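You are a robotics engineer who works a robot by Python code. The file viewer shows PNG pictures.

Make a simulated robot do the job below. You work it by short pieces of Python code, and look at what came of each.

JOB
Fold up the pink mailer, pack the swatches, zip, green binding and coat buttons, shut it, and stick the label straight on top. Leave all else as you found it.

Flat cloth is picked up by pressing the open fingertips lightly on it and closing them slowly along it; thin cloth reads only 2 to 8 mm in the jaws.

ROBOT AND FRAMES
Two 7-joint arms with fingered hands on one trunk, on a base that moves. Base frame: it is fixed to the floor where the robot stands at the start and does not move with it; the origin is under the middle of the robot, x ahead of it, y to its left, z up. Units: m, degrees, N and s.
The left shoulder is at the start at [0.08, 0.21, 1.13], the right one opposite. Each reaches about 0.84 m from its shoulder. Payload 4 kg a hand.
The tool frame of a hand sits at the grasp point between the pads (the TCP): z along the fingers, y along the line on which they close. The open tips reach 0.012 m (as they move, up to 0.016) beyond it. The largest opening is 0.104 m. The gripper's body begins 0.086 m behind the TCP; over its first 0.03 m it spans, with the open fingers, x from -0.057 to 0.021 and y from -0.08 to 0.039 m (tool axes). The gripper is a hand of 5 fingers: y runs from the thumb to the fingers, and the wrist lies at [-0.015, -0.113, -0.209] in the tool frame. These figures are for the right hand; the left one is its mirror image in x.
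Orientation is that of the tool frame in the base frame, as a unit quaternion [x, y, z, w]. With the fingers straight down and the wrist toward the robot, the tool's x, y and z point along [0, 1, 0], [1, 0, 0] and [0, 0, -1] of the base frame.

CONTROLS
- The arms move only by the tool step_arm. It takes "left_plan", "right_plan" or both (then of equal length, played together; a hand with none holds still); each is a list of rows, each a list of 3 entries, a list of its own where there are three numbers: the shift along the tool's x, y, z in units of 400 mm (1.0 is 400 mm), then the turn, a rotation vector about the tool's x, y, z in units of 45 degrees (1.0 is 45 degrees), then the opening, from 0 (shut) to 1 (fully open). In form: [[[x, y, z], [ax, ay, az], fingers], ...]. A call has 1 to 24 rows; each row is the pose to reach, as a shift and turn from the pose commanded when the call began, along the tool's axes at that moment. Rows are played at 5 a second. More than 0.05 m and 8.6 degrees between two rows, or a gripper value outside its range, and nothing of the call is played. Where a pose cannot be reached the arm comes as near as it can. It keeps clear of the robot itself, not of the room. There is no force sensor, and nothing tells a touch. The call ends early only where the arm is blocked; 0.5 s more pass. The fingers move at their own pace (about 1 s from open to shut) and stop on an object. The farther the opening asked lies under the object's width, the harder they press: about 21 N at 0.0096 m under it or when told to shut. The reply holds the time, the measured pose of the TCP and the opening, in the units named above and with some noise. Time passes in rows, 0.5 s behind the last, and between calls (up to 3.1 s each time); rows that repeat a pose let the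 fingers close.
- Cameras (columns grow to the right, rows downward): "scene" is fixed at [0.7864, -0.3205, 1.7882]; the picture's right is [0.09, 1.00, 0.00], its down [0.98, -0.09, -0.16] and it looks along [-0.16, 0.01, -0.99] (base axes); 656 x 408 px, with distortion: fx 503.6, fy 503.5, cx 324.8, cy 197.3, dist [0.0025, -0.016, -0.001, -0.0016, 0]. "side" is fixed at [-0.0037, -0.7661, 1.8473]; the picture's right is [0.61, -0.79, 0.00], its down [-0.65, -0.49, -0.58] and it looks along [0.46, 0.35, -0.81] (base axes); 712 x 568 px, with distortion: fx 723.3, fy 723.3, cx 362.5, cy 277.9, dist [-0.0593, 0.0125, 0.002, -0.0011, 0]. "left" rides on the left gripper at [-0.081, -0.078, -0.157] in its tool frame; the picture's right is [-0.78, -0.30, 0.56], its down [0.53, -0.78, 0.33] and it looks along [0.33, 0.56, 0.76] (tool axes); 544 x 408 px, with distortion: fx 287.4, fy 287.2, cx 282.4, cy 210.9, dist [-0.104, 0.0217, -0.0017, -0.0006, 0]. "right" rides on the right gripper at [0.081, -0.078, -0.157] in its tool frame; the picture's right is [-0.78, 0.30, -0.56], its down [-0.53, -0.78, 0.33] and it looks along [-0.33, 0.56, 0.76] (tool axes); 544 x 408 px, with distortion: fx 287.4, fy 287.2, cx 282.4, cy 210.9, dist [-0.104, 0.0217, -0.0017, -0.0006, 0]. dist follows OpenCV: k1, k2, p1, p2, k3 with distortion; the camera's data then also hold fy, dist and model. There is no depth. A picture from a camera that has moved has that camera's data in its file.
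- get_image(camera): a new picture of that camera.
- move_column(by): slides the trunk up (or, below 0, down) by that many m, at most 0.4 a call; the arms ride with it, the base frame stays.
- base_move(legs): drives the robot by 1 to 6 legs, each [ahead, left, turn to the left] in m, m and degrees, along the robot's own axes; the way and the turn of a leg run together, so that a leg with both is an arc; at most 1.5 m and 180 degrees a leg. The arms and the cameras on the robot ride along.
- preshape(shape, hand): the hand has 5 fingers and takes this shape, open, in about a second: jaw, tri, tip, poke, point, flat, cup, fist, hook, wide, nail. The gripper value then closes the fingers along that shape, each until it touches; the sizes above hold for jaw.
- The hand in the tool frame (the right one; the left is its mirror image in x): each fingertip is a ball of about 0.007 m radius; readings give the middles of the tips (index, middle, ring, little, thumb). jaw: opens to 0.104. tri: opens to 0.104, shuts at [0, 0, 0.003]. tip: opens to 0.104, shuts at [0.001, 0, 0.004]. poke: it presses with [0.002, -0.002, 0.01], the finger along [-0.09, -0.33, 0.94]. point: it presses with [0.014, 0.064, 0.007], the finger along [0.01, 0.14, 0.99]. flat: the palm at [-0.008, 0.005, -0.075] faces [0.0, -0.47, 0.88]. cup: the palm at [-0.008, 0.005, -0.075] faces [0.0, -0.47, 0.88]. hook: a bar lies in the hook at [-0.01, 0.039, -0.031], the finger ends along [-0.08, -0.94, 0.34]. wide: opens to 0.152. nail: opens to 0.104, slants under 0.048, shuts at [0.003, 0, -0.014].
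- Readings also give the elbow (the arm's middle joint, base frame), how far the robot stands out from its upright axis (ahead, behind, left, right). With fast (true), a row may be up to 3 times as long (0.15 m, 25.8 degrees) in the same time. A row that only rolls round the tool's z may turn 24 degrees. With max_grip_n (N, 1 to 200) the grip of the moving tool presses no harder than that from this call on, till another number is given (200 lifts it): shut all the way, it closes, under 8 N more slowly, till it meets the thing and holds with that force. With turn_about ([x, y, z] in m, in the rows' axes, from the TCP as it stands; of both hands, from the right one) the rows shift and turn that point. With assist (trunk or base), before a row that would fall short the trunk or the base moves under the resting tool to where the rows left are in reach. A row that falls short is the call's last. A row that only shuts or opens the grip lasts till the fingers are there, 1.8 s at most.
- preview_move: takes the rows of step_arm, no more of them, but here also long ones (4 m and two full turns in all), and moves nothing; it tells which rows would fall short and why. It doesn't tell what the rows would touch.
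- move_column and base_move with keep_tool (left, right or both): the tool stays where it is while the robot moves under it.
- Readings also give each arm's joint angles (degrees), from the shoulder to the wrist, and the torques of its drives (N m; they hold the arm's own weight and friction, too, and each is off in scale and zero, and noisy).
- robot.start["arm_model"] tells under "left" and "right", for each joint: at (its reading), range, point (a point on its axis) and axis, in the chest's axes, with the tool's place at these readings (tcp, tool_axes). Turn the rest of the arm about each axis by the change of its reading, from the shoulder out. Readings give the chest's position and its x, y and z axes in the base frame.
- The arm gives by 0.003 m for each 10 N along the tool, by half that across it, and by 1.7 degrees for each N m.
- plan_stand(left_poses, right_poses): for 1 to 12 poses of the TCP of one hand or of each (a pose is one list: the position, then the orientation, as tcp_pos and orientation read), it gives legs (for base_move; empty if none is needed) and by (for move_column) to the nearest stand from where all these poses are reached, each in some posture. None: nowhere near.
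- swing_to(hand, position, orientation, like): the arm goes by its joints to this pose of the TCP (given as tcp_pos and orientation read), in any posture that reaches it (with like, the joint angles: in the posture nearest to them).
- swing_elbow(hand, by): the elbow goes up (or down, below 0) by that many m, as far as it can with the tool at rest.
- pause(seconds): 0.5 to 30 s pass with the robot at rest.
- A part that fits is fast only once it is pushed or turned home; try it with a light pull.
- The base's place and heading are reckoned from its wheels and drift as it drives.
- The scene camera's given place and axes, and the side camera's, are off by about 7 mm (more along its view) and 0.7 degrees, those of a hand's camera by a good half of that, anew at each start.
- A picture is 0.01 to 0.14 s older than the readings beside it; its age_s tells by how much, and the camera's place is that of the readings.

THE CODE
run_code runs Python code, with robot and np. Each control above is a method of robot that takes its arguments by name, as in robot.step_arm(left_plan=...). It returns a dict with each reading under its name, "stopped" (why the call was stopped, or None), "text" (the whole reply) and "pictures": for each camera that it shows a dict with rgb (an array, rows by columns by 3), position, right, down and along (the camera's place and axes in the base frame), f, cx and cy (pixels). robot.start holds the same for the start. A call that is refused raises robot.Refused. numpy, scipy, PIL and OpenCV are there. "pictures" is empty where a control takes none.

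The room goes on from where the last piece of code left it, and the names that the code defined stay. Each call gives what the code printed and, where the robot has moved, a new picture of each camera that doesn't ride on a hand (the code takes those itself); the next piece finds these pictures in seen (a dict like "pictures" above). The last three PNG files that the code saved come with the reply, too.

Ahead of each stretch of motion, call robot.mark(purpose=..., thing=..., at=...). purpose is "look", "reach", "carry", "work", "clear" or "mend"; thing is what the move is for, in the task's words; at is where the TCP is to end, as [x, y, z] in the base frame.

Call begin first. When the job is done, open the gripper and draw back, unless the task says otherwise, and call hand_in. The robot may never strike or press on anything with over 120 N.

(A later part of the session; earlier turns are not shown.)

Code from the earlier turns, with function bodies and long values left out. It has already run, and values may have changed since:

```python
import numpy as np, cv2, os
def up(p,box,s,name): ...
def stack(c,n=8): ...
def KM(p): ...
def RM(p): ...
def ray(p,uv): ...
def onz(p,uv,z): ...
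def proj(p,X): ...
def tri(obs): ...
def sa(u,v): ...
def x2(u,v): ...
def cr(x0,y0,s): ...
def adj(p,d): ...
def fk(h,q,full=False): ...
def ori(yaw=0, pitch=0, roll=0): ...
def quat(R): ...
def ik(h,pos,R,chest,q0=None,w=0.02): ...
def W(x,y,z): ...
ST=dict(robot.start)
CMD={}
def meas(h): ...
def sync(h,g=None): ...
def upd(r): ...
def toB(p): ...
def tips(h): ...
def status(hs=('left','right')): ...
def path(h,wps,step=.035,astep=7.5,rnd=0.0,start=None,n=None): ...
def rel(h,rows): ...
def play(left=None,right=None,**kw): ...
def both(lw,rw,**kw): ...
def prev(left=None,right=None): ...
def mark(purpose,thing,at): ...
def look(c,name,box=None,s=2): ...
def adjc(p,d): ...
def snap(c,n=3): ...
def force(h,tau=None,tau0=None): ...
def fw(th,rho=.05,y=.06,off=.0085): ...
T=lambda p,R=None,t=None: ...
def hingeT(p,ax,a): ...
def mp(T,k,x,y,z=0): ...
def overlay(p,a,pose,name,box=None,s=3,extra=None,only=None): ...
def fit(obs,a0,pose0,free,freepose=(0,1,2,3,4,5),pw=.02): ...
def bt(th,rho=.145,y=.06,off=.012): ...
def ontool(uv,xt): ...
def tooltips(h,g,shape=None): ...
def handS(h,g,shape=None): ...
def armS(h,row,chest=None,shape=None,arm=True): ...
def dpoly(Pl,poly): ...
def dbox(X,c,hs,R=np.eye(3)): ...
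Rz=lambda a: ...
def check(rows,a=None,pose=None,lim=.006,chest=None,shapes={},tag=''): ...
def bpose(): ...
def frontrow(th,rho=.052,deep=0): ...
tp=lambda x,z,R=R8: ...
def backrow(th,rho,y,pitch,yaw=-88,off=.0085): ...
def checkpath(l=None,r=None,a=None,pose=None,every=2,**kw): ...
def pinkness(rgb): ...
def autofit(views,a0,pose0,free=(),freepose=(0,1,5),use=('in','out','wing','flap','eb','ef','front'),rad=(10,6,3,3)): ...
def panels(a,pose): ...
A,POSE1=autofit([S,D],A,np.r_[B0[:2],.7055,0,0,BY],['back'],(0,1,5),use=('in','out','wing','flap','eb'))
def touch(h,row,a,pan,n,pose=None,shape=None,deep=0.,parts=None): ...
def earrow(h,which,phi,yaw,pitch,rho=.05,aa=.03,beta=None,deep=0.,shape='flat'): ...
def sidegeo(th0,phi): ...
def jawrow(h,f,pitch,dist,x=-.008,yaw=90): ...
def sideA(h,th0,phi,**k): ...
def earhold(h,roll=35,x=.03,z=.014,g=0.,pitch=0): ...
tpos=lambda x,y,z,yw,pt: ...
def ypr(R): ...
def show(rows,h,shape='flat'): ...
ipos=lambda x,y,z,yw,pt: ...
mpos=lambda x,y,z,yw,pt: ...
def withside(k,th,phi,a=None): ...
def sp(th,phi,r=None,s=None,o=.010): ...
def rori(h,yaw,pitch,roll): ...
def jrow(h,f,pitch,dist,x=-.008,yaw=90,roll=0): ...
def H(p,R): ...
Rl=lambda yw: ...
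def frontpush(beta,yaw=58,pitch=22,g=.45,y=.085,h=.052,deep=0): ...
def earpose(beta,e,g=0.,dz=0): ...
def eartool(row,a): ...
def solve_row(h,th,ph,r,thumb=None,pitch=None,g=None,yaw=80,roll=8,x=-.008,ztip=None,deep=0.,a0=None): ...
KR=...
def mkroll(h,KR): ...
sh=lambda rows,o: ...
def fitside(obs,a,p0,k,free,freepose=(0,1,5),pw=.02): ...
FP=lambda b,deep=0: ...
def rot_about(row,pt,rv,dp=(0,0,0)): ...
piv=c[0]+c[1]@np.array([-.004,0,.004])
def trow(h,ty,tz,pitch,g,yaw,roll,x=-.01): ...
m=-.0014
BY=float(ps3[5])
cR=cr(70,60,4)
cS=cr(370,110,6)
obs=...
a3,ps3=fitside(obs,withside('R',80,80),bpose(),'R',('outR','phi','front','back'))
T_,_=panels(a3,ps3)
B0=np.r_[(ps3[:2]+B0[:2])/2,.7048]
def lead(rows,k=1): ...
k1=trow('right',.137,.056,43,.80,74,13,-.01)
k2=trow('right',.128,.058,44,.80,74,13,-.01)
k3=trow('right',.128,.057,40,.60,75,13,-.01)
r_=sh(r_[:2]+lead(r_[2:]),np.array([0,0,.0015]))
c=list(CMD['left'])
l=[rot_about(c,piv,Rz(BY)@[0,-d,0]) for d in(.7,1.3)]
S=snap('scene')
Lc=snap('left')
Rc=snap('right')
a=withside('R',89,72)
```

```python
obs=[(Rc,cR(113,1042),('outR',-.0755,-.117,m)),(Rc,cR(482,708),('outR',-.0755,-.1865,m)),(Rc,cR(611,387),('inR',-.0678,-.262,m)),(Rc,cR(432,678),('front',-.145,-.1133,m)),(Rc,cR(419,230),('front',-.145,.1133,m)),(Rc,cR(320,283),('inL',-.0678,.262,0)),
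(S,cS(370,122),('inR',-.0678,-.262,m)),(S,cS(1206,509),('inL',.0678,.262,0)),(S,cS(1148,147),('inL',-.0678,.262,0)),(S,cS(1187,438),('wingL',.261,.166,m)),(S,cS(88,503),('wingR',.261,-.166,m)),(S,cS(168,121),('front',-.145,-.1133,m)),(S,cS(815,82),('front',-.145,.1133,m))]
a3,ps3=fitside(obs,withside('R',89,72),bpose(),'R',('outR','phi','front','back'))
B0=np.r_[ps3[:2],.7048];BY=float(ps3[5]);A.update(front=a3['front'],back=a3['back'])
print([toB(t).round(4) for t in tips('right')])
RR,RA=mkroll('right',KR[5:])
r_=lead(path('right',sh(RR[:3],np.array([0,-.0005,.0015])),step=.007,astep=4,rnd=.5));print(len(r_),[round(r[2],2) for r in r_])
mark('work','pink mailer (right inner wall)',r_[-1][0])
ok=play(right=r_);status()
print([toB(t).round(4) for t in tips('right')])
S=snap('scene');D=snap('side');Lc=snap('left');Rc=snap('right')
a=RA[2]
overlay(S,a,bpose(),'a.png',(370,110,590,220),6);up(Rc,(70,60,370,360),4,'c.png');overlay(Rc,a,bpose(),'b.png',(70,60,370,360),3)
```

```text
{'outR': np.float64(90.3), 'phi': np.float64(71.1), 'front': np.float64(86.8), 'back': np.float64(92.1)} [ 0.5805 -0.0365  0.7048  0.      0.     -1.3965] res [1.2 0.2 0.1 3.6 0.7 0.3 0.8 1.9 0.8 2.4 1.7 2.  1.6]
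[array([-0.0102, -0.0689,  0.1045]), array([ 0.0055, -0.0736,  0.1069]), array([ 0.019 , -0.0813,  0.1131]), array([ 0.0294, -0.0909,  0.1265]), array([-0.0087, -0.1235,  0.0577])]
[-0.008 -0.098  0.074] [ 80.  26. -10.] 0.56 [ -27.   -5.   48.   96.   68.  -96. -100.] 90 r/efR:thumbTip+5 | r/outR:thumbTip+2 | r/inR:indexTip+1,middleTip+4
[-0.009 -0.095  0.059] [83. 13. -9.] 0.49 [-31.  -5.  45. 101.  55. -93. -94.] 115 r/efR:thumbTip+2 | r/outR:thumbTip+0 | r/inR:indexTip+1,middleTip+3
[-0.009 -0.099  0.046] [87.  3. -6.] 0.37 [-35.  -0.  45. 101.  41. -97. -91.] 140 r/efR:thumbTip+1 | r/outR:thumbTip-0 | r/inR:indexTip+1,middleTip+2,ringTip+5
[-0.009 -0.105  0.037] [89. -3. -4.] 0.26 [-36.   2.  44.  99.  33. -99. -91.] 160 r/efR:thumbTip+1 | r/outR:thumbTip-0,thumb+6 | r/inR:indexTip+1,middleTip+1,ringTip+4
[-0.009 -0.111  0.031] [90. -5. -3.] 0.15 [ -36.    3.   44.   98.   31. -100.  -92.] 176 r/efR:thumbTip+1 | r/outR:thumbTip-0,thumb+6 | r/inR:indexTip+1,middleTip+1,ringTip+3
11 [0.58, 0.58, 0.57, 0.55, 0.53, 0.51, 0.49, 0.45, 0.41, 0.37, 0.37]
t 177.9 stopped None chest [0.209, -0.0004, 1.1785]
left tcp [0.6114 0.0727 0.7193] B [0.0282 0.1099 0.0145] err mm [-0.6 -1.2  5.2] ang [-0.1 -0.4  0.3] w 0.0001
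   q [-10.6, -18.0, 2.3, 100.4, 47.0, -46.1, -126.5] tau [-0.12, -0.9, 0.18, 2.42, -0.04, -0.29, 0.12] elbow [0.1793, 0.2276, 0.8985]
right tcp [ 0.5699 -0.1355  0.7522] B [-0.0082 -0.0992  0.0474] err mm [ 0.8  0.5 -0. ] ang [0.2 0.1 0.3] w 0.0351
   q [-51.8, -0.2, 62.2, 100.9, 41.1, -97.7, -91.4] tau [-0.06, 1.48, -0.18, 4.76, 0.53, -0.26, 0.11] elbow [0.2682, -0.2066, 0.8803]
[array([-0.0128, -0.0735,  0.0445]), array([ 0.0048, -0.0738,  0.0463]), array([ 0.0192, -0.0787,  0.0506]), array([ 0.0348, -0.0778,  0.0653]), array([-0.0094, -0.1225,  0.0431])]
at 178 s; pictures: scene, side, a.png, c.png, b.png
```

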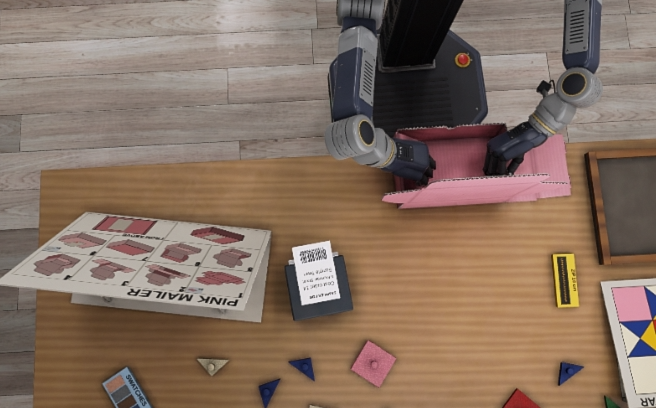

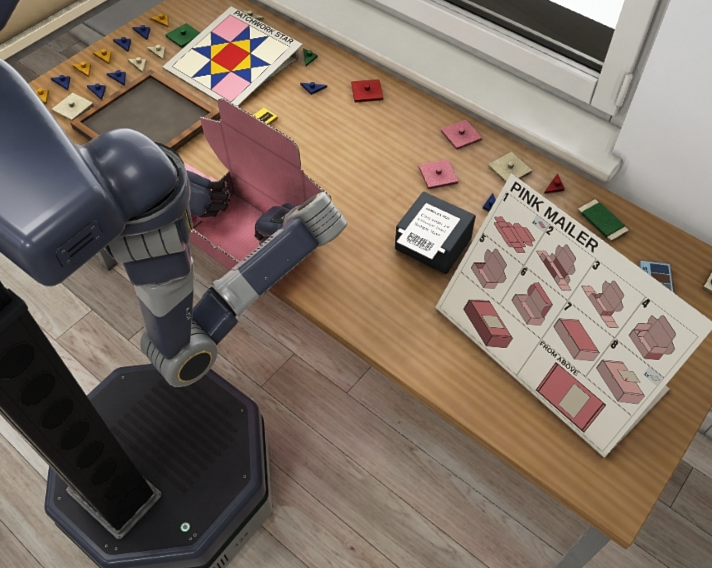

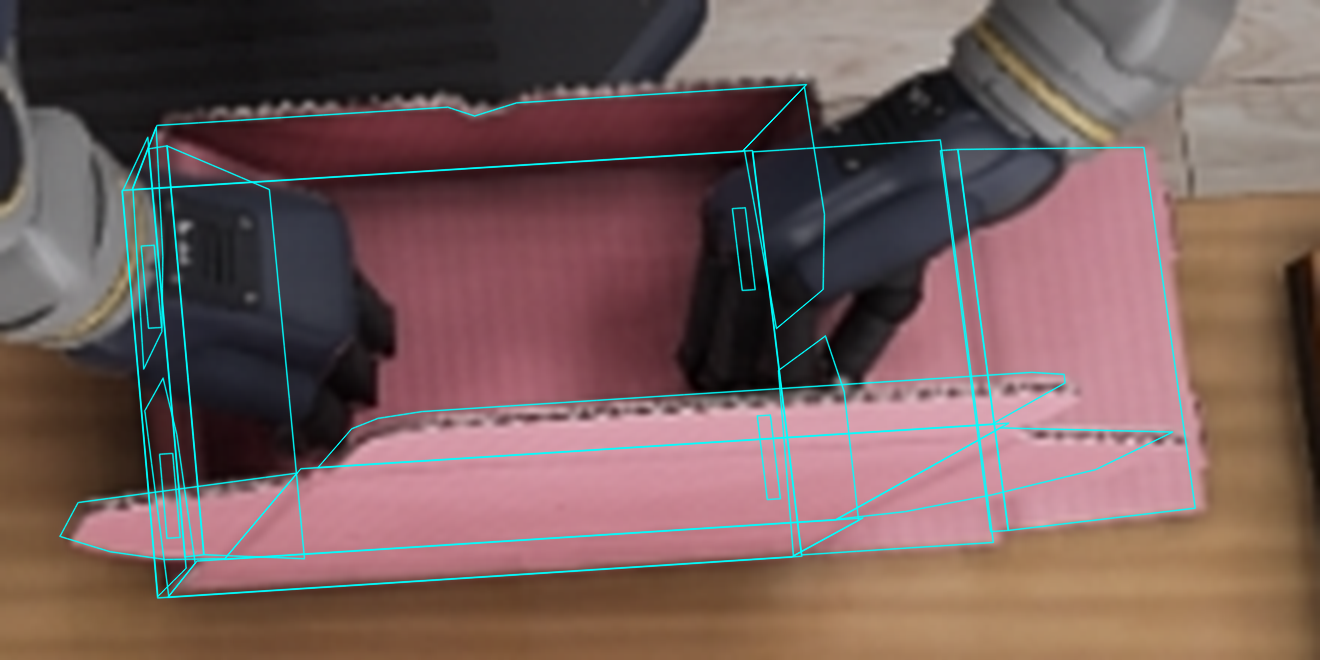

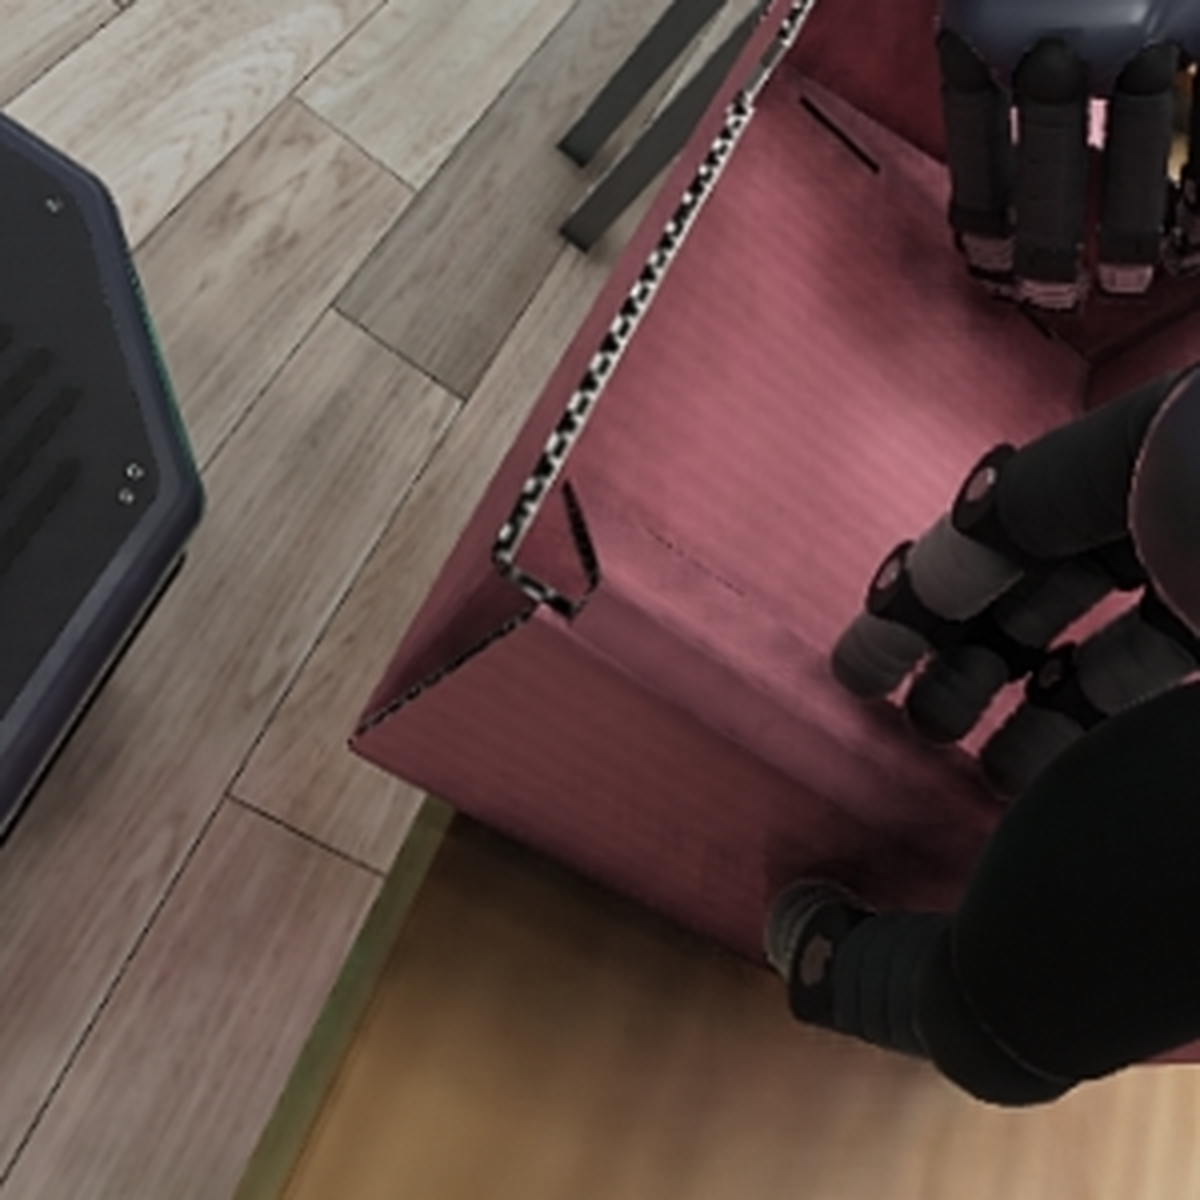

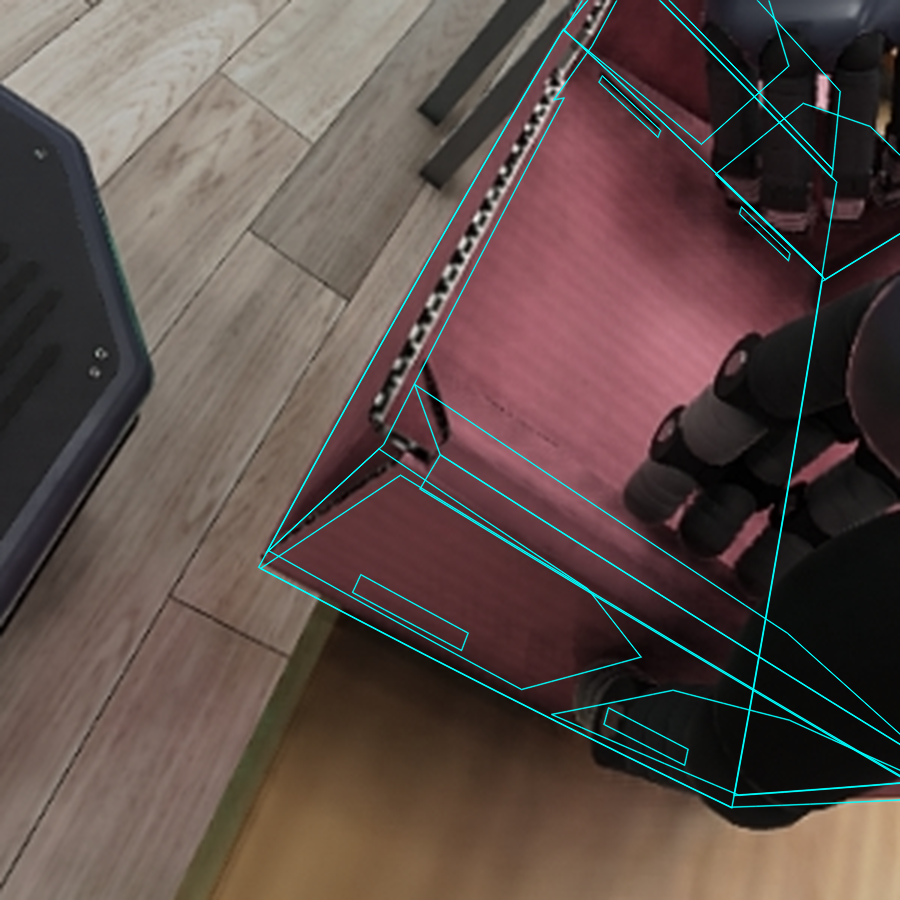

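```python
B0=B0+[0,.0025,0]
RR,RA=mkroll('right',KR[5:])
r_=lead(path('right',sh(RR[3:5],np.array([0,-.001,.0015])),step=.004,astep=2.5,rnd=.5));print(len(r_),[round(r[2],2) for r in r_])
mark('work','pink mailer (right inner wall)',r_[-1][0])
ok=play(right=r_);status()
print([toB(t).round(4) for t in tips('right')])
S=snap('scene');D=snap('side');Lc=snap('left');Rc=snap('right')
a=RA[4]
up(S,(370,110,590,220),6,'a.png');up(Rc,(70,60,370,360),4,'c.png');overlay(Rc,a,bpose(),'b.png',(70,60,370,360),3)
```

```text
[-0.008 -0.098  0.074] [ 80.  26. -10.] 0.56 [ -27.   -6.   48.   97.   68.  -95. -100.] 90 r/efR:thumbTip+5 | r/outR:thumbTip+2 | r/inR:indexTip+1,middleTip+4
[-0.009 -0.095  0.059] [83. 13. -9.] 0.49 [-31.  -5.  45. 101.  54. -93. -94.] 115 r/efR:thumbTip+2 | r/outR:thumbTip+0 | r/inR:indexTip+1,middleTip+3
[-0.009 -0.099  0.046] [87.  3. -6.] 0.37 [-35.  -0.  45. 101.  41. -97. -91.] 140 r/efR:thumbTip+1 | r/outR:thumbTip-0 | r/inR:indexTip+1,middleTip+2,ringTip+5
[-0.009 -0.105  0.037] [89. -3. -4.] 0.26 [-36.   2.  44.  99.  33. -99. -91.] 160 r/efR:thumbTip+1 | r/outR:thumbTip-0,thumb+6 | r/inR:indexTip+1,middleTip+1,ringTip+4
[-0.009 -0.111  0.031] [90. -5. -3.] 0.15 [ -36.    3.   44.   98.   31. -100.  -92.] 176 r/efR:thumbTip+1 | r/outR:thumbTip-0,thumb+6 | r/inR:indexTip+1,middleTip+1,ringTip+3
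5 [0.29, 0.24, 0.2, 0.15, 0.15]
t 179.5 stopped None chest [0.2083, -0.0011, 1.1804]
left tcp [0.6114 0.0727 0.7192] B [0.0283 0.1074 0.0144] err mm [-0.6 -1.2  5.1] ang [-0.1 -0.4  0.3] w 0.0001
   q [-10.6, -18.0, 2.4, 100.3, 47.1, -46.2, -126.6] tau [-0.45, -0.65, -0.3, 2.55, 0.01, -0.45, 0.18] elbow [0.1803, 0.2304, 0.9018]
right tcp [ 0.5701 -0.1468  0.7372] B [-0.0076 -0.113   0.0324] err mm [ 1.3 -1.4  0.3] ang [0.2 0.1 0. ] w 0.0207
   q [-50.8, 4.9, 61.0, 98.4, 29.0, -101.8, -93.8] tau [-1.78, 2.7, -2.2, 3.15, 1.19, -0.25, 0.15] elbow [0.2891, -0.187, 0.8793]
[array([-0.0134, -0.1004,  0.0297]), array([ 0.0029, -0.0993,  0.029 ]), array([ 0.0199, -0.0957,  0.0335]), array([ 0.0334, -0.0945,  0.045 ]), array([-0.0073, -0.1228,  0.0338])]
at 180 s; pictures: scene, side, a.png, c.png, b.png
```

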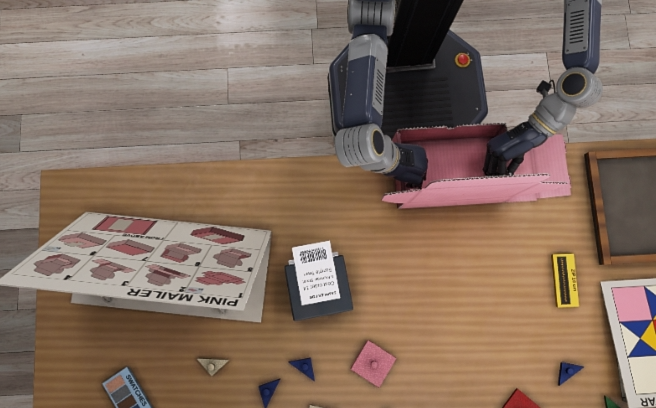

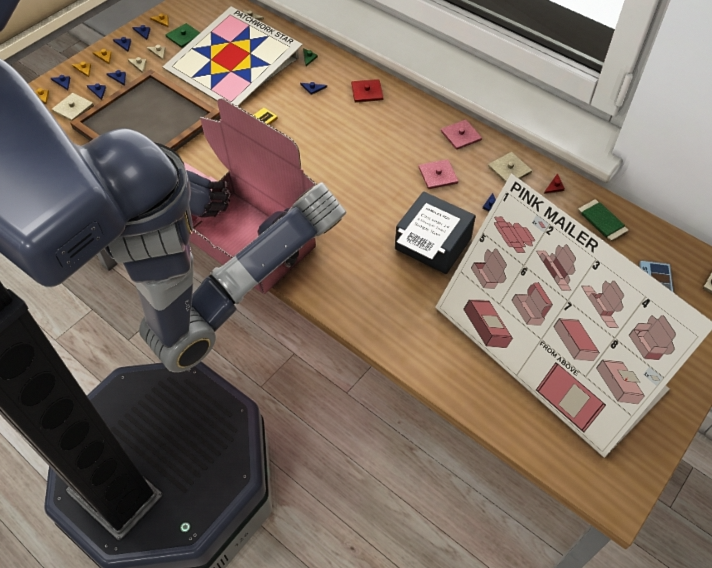

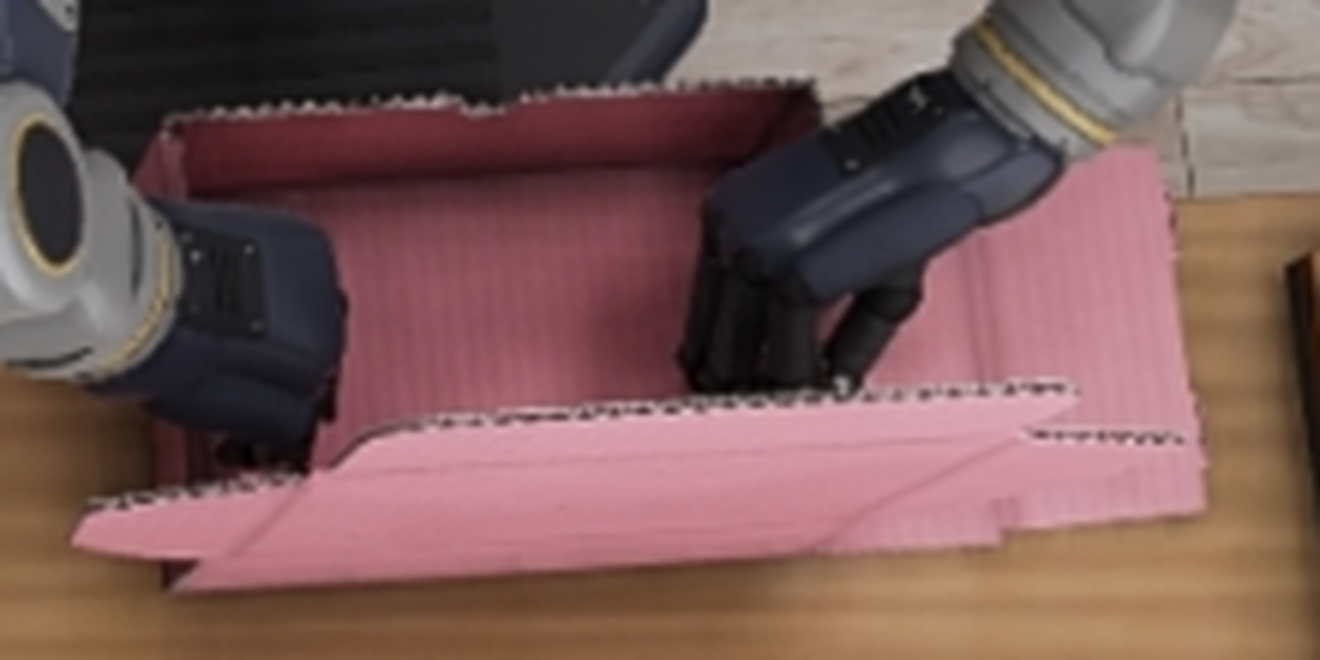

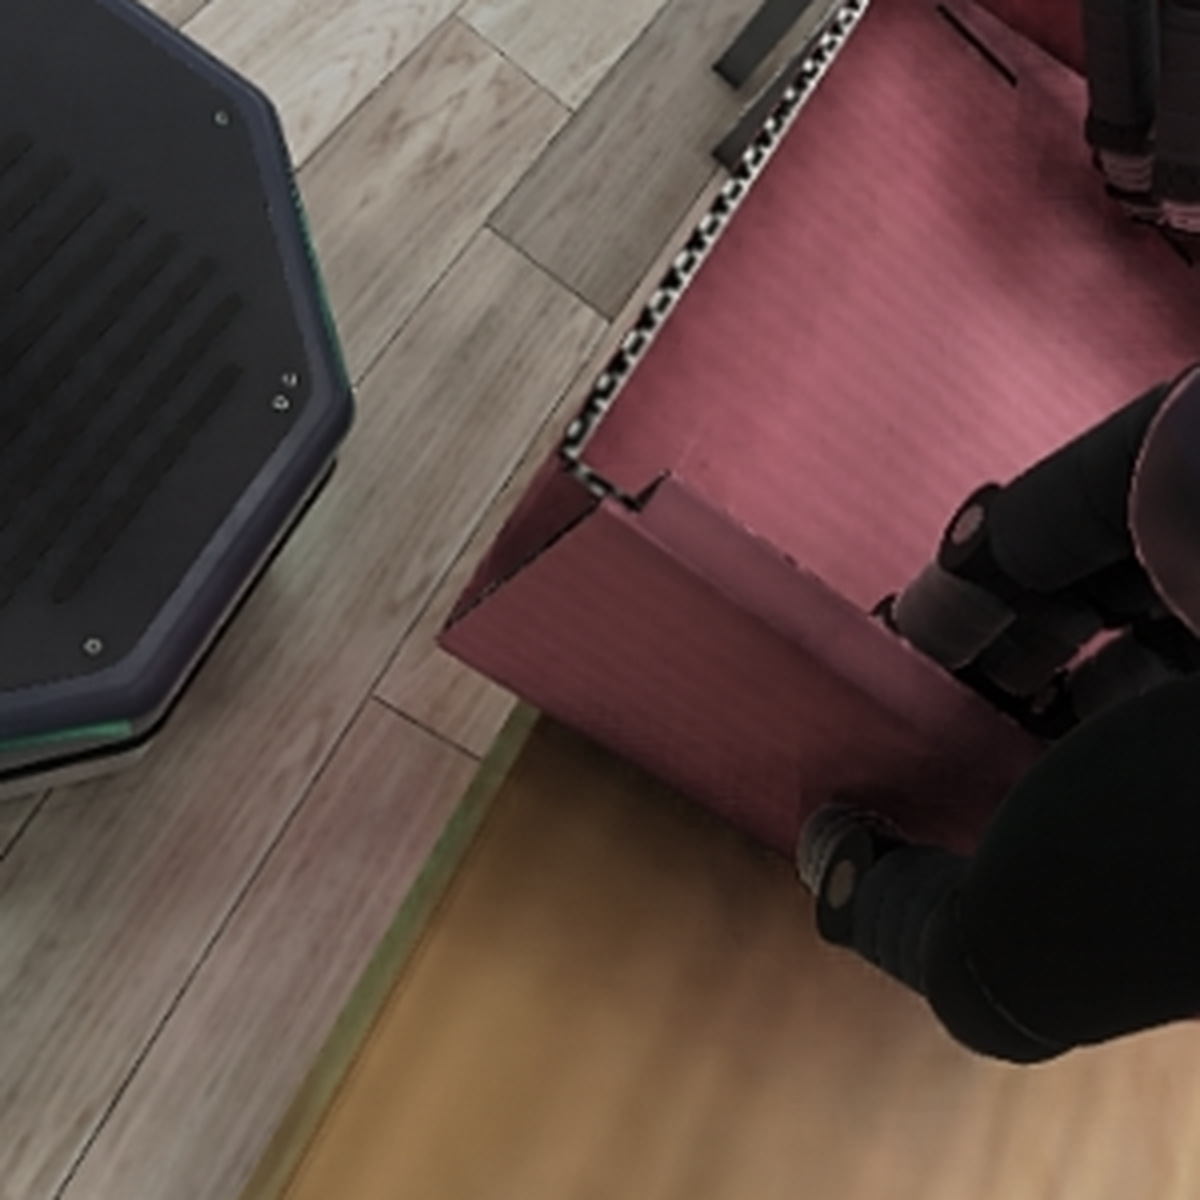

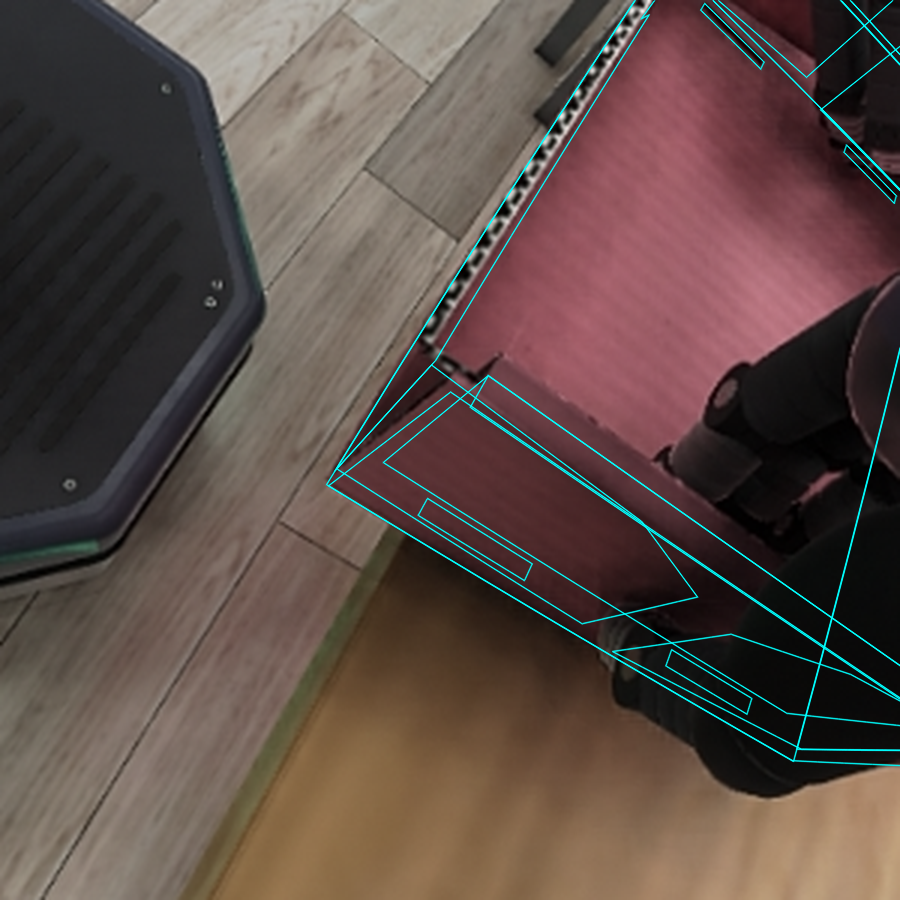

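```python
print(ST['text']);print(ST.keys())
cR=cr(70,60,4)
for nm,uv in(('rib inner corner',cR(668,472)),('rib outer',cR(640,510)),('outer top',cR(602,498)),('front top',cR(566,452)),('bottom',cR(440,640))):
    d=ray(Rc,uv);o=Rc['position'];x0={'rib inner corner':-.0715,'rib outer':-.0715,'outer top':-.0755,'front top':-.083,'bottom':-.0755}[nm]
    db=toB(B0+d);ob=toB(o);t=(x0-ob[0])/db[0];print(nm,(ob+t*db).round(4))
```

```text
t: 179.5
left_tcp_pos: [0.6114, 0.0727, 0.7192]
left_orientation: [0.915, -0.05, 0.401, -0.018]
left_grip_width: 0.0001
left_shape: jaw
left_fingertips: [[-0.0067, 0.006, 0.003], [0.0106, 0.0045, 0.0033], [0.0269, 0.003, -0.0017], [0.0427, 0.0029, -0.0115], [-0.0013, -0.0066, 0.0019]]
left_joint angles: [-10.6, -18.0, 2.4, 100.3, 47.1, -46.2, -126.6]
left_joint torques: [-0.45, -0.65, -0.3, 2.55, 0.01, -0.45, 0.18]
left_elbow: [0.1803, 0.2304, 0.9018]
right_tcp_pos: [0.5701, -0.1468, 0.7372]
right_orientation: [0.013, 0.999, -0.039, 0.025]
right_grip_width: 0.0207
right_shape: jaw
right_fingertips: [[0.0059, 0.0127, 0.0014], [-0.0104, 0.014, 0.0029], [-0.0276, 0.0173, -0.001], [-0.0416, 0.0176, -0.0119], [-0.0004, -0.0099, -0.0006]]
right_joint angles: [-50.8, 4.9, 61.0, 98.4, 29.0, -101.8, -93.8]
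right_joint torques: [-1.78, 2.7, -2.2, 3.15, 1.19, -0.25, 0.15]
right_elbow: [0.2891, -0.187, 0.8793]
right joints allow a turn about the tool's z of: [170.0, -20.0]
trunk travel left (down, up): [-0.554, 0.286]
robot x, y, heading: [0.2085, -0.0016, -0.2]
stands out: [0.433, 0.27, 0.285, 0.302]
chest position: [0.2083, -0.0011, 1.1804]
chest axes: [[1.0, -0.0011, 0.0], [0.0011, 1.0, 0.0007], [0.0, -0.0007, 1.0]]
dict_keys(['stopped', 'text', 't', 'left_tcp_pos', 'left_orientation', 'left_grip_width', 'left_shape', 'left_fingertips', 'left_joint angles', 'left_joint torques', 'left_elbow', 'right_tcp_pos', 'right_orientation', 'right_grip_width', 'right_shape', 'right_fingertips', 'right_joint angles', 'right_joint torques', 'right_elbow', 'trunk travel left (down, up)', 'robot x, y, heading', 'stands out', 'chest position', 'chest axes', 'pictures', 'arm_model', "left joints allow a turn about the tool's z of", "right joints allow a turn about the tool's z of"])
rib inner corner [-0.0715 -0.1063  0.0705]
rib outer [-0.0715 -0.111   0.0672]
outer top [-0.0755 -0.1104  0.063 ]
front top [-0.083  -0.1114  0.0691]
bottom [-0.0755 -0.1149 -0.0024]
at 180 s; pictures: none, as the robot has not moved
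```

```python
c=CMD['right'];R0=rori('right',90,-3,1)
p1=c[0]+W(0,-.0015,0)-B0
r_=[[p1,c[1],.05],[p1+[0,0,-.002],R0,0.],[p1+[0,0,-.005],R0,0.],[p1+[0,0,-.008],R0,0.],[p1+[0,0,-.011],R0,0.]]
mark('work','pink mailer (right inner wall)',r_[-1][0])
ok=play(right=r_);status()
print([toB(t).round(4) for t in tips('right')])
S=snap('scene');D=snap('side');Lc=snap('left');Rc=snap('right')
up(S,(370,110,590,220),6,'a.png');up(Rc,(70,60,370,360),4,'c.png');overlay(Rc,withside('R',90,180),bpose(),'b.png',(150,100,350,300),5)
```

```text
t 181.1 stopped None chest [0.208, 0.0, 1.1802]
left tcp [0.6113 0.0728 0.7192] B [0.0282 0.1075 0.0144] err mm [-0.7 -1.1  5.1] ang [-0.1 -0.3  0.1] w 0.0002
   q [-10.6, -17.9, 2.4, 100.1, 47.1, -46.1, -126.7] tau [-0.43, -1.16, -0.27, 2.75, -0.05, -0.59, 0.23] elbow [0.1784, 0.2301, 0.8991]
right tcp [ 0.5689 -0.1481  0.7329] B [-0.0088 -0.1143  0.0281] err mm [ 0.1 -1.2  7. ] ang [ 0.3 -0.2  0.1] w 0.0141
   q [-51.8, 8.0, 65.9, 95.8, 27.2, -104.2, -96.9] tau [-2.25, 0.43, -2.6, -1.47, -0.03, -0.23, 0.04] elbow [0.2986, -0.1717, 0.8826]
[array([-0.0144, -0.1046,  0.0255]), array([ 0.0024, -0.103 ,  0.0265]), array([ 0.0184, -0.1034,  0.0283]), array([ 0.0327, -0.1011,  0.0406]), array([-0.009 , -0.1225,  0.028 ])]
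at 181 s; pictures: scene, side, a.png, c.png, b.png
```

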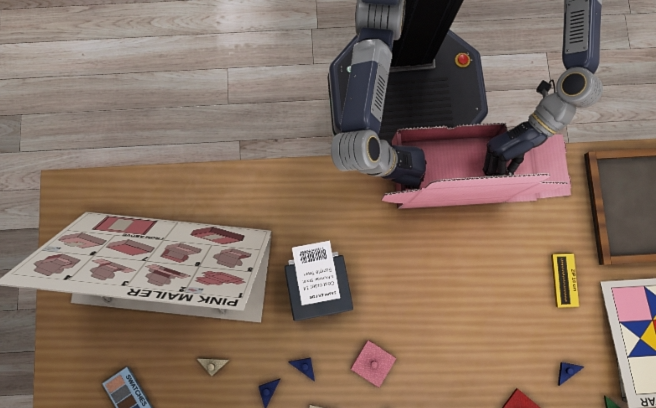

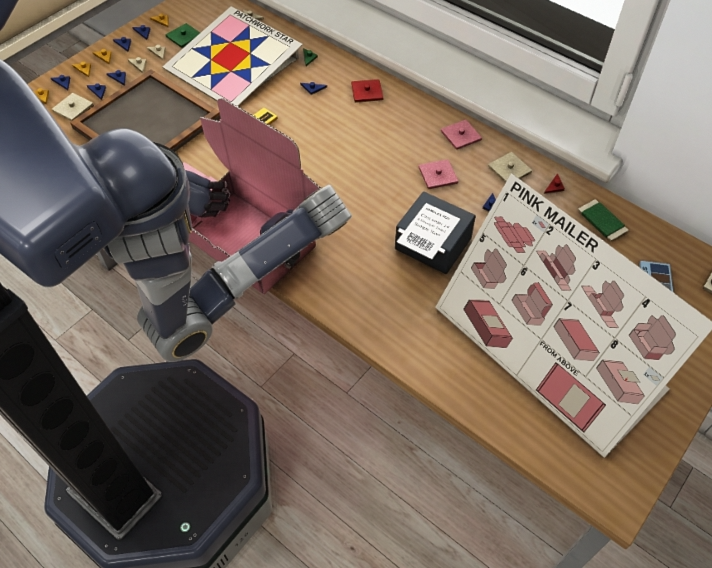

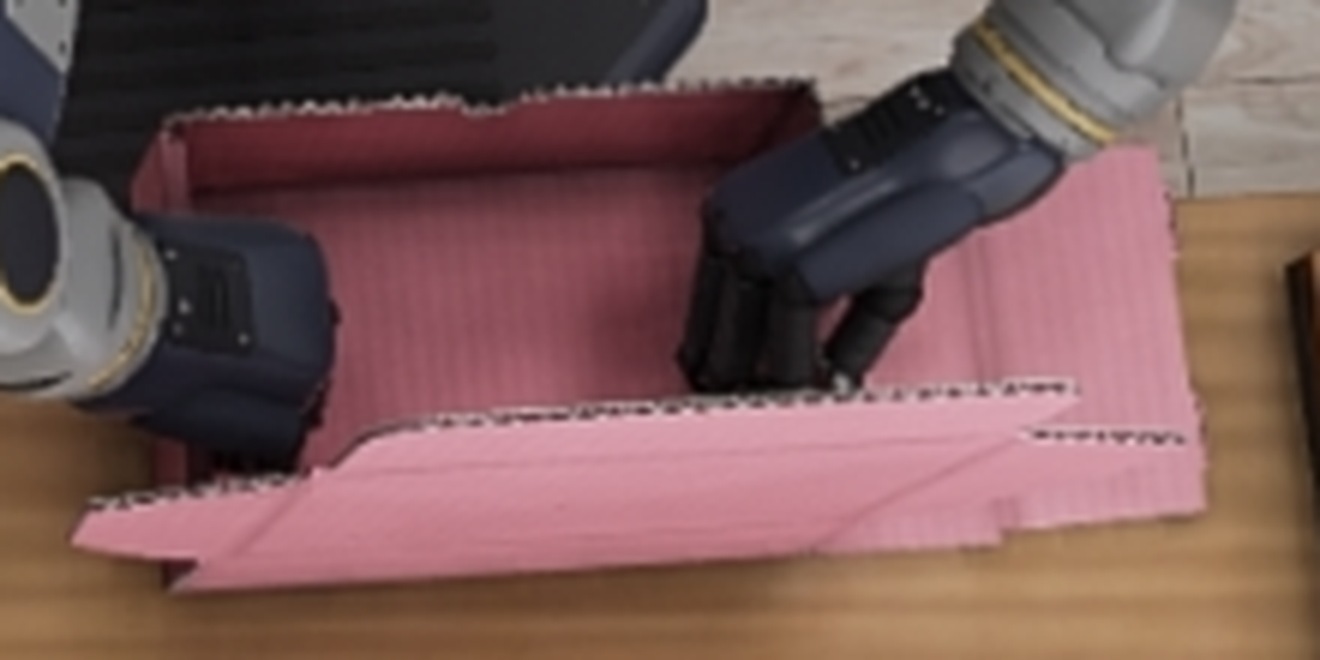

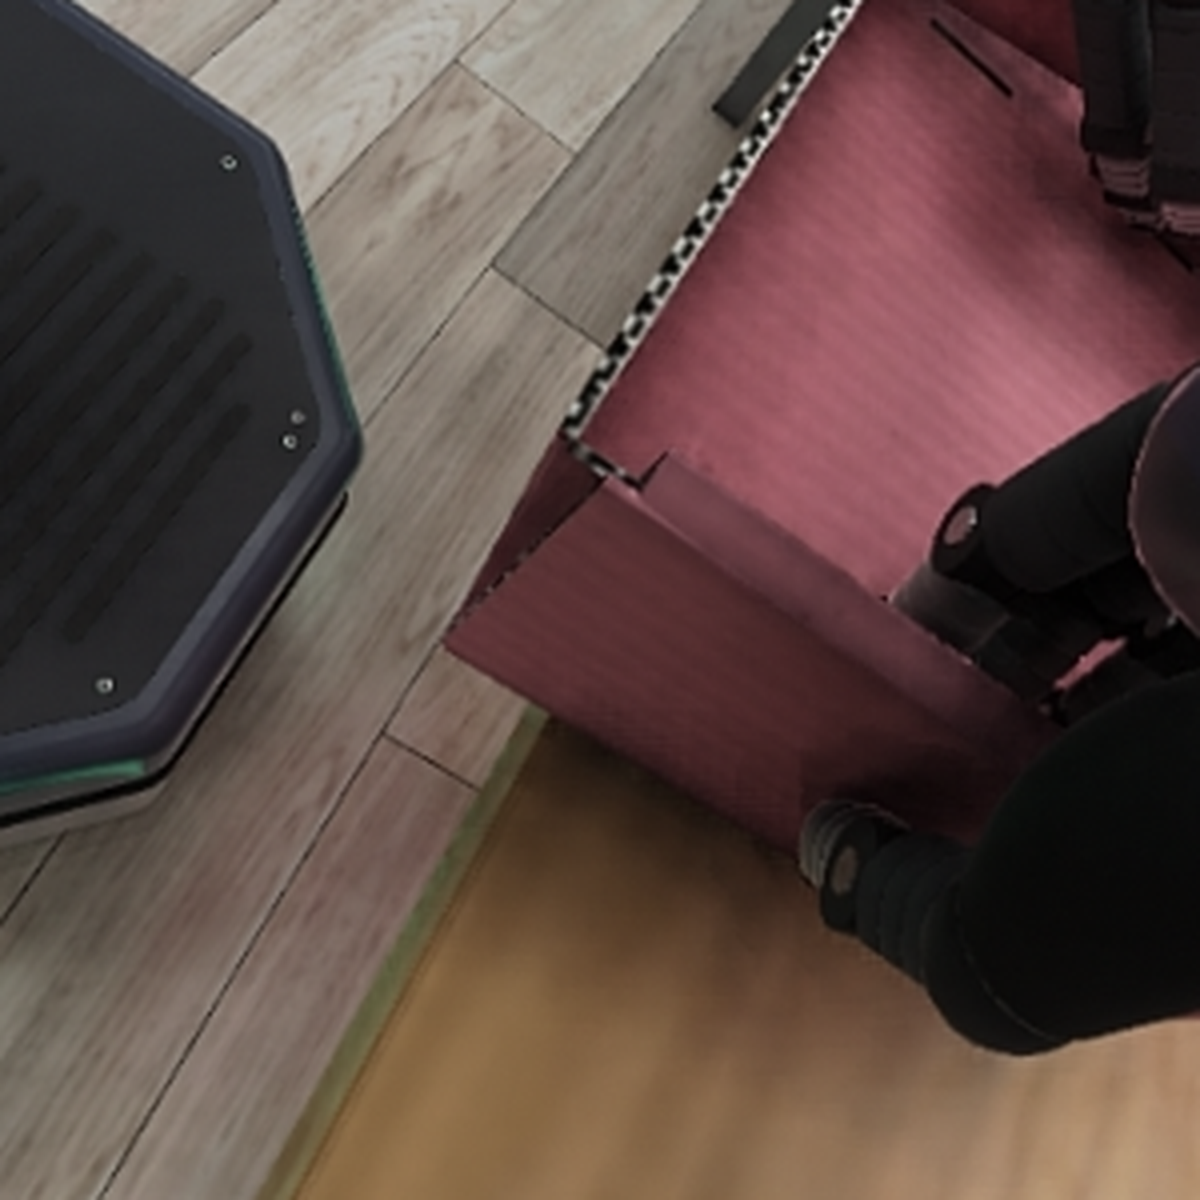

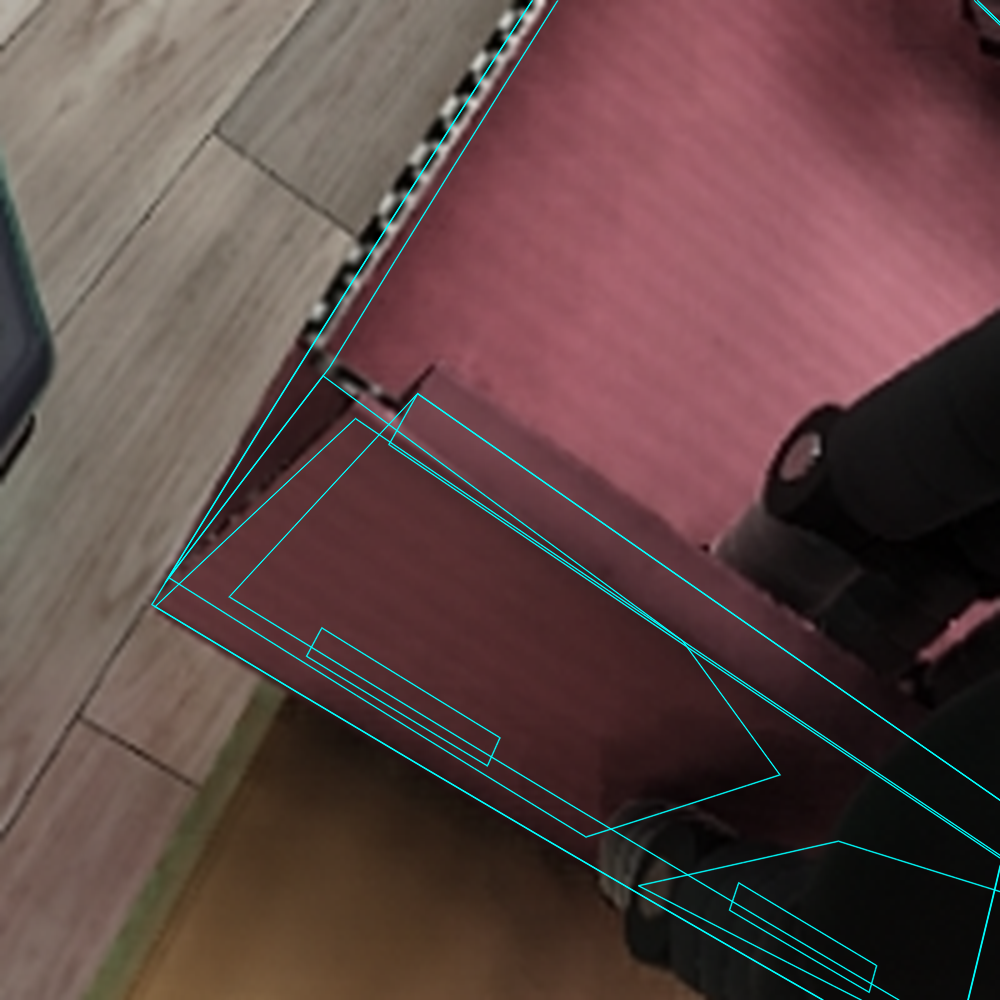

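```python
Rc0=Rc
c=CMD['right'];p1=c[0]
r_=[[p1+W(0,dy,dz)-B0,c[1],g] for g,dy,dz in((.06,0,0),(.10,0,0),(.14,.0005,-.001),(.18,.002,-.002),(.23,.004,-.003),(.30,.007,-.003))]
mark('work','pink mailer (right inner wall)',r_[-1][0])
ok=play(right=r_);status()
print([toB(t).round(4) for t in tips('right')])
S=snap('scene');D=snap('side');Lc=snap('left');Rc=snap('right')
up(S,(370,110,590,220),6,'a.png');up(Rc,(70,60,370,360),4,'c.png');overlay(Rc,withside('R',90,180),bpose(),'b.png',(150,100,350,300),5)
```

```text
t 183.6 stopped None chest [0.21, 0.0003, 1.1787]
left tcp [0.6114 0.0727 0.7192] B [0.0283 0.1074 0.0144] err mm [-0.6 -1.2  5.1] ang [-0.1 -0.2  0.1] w 0.0002
   q [-10.6, -18.0, 2.4, 100.4, 47.1, -46.2, -126.5] tau [-0.11, -0.8, 0.15, 2.66, -0.11, -0.21, 0.16] elbow [0.1767, 0.2304, 0.8984]
right tcp [ 0.5698 -0.1406  0.7202] B [-0.0081 -0.1068  0.0154] err mm [ 0.9 -0.7 -2.7] ang [0.1 0.3 0.3] w 0.0325
   q [-52.9, 7.5, 65.3, 93.6, 27.5, -101.7, -96.5] tau [0.44, 3.18, 0.04, 5.51, 0.53, -0.11, 0.0] elbow [0.2933, -0.1735, 0.8808]
[array([-0.0135, -0.0843,  0.011 ]), array([ 0.0023, -0.083 ,  0.0105]), array([ 0.0191, -0.0843,  0.014 ]), array([ 0.0331, -0.0804,  0.0269]), array([-0.009 , -0.131 ,  0.0136])]
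at 184 s; pictures: scene, side, a.png, c.png, b.png
```

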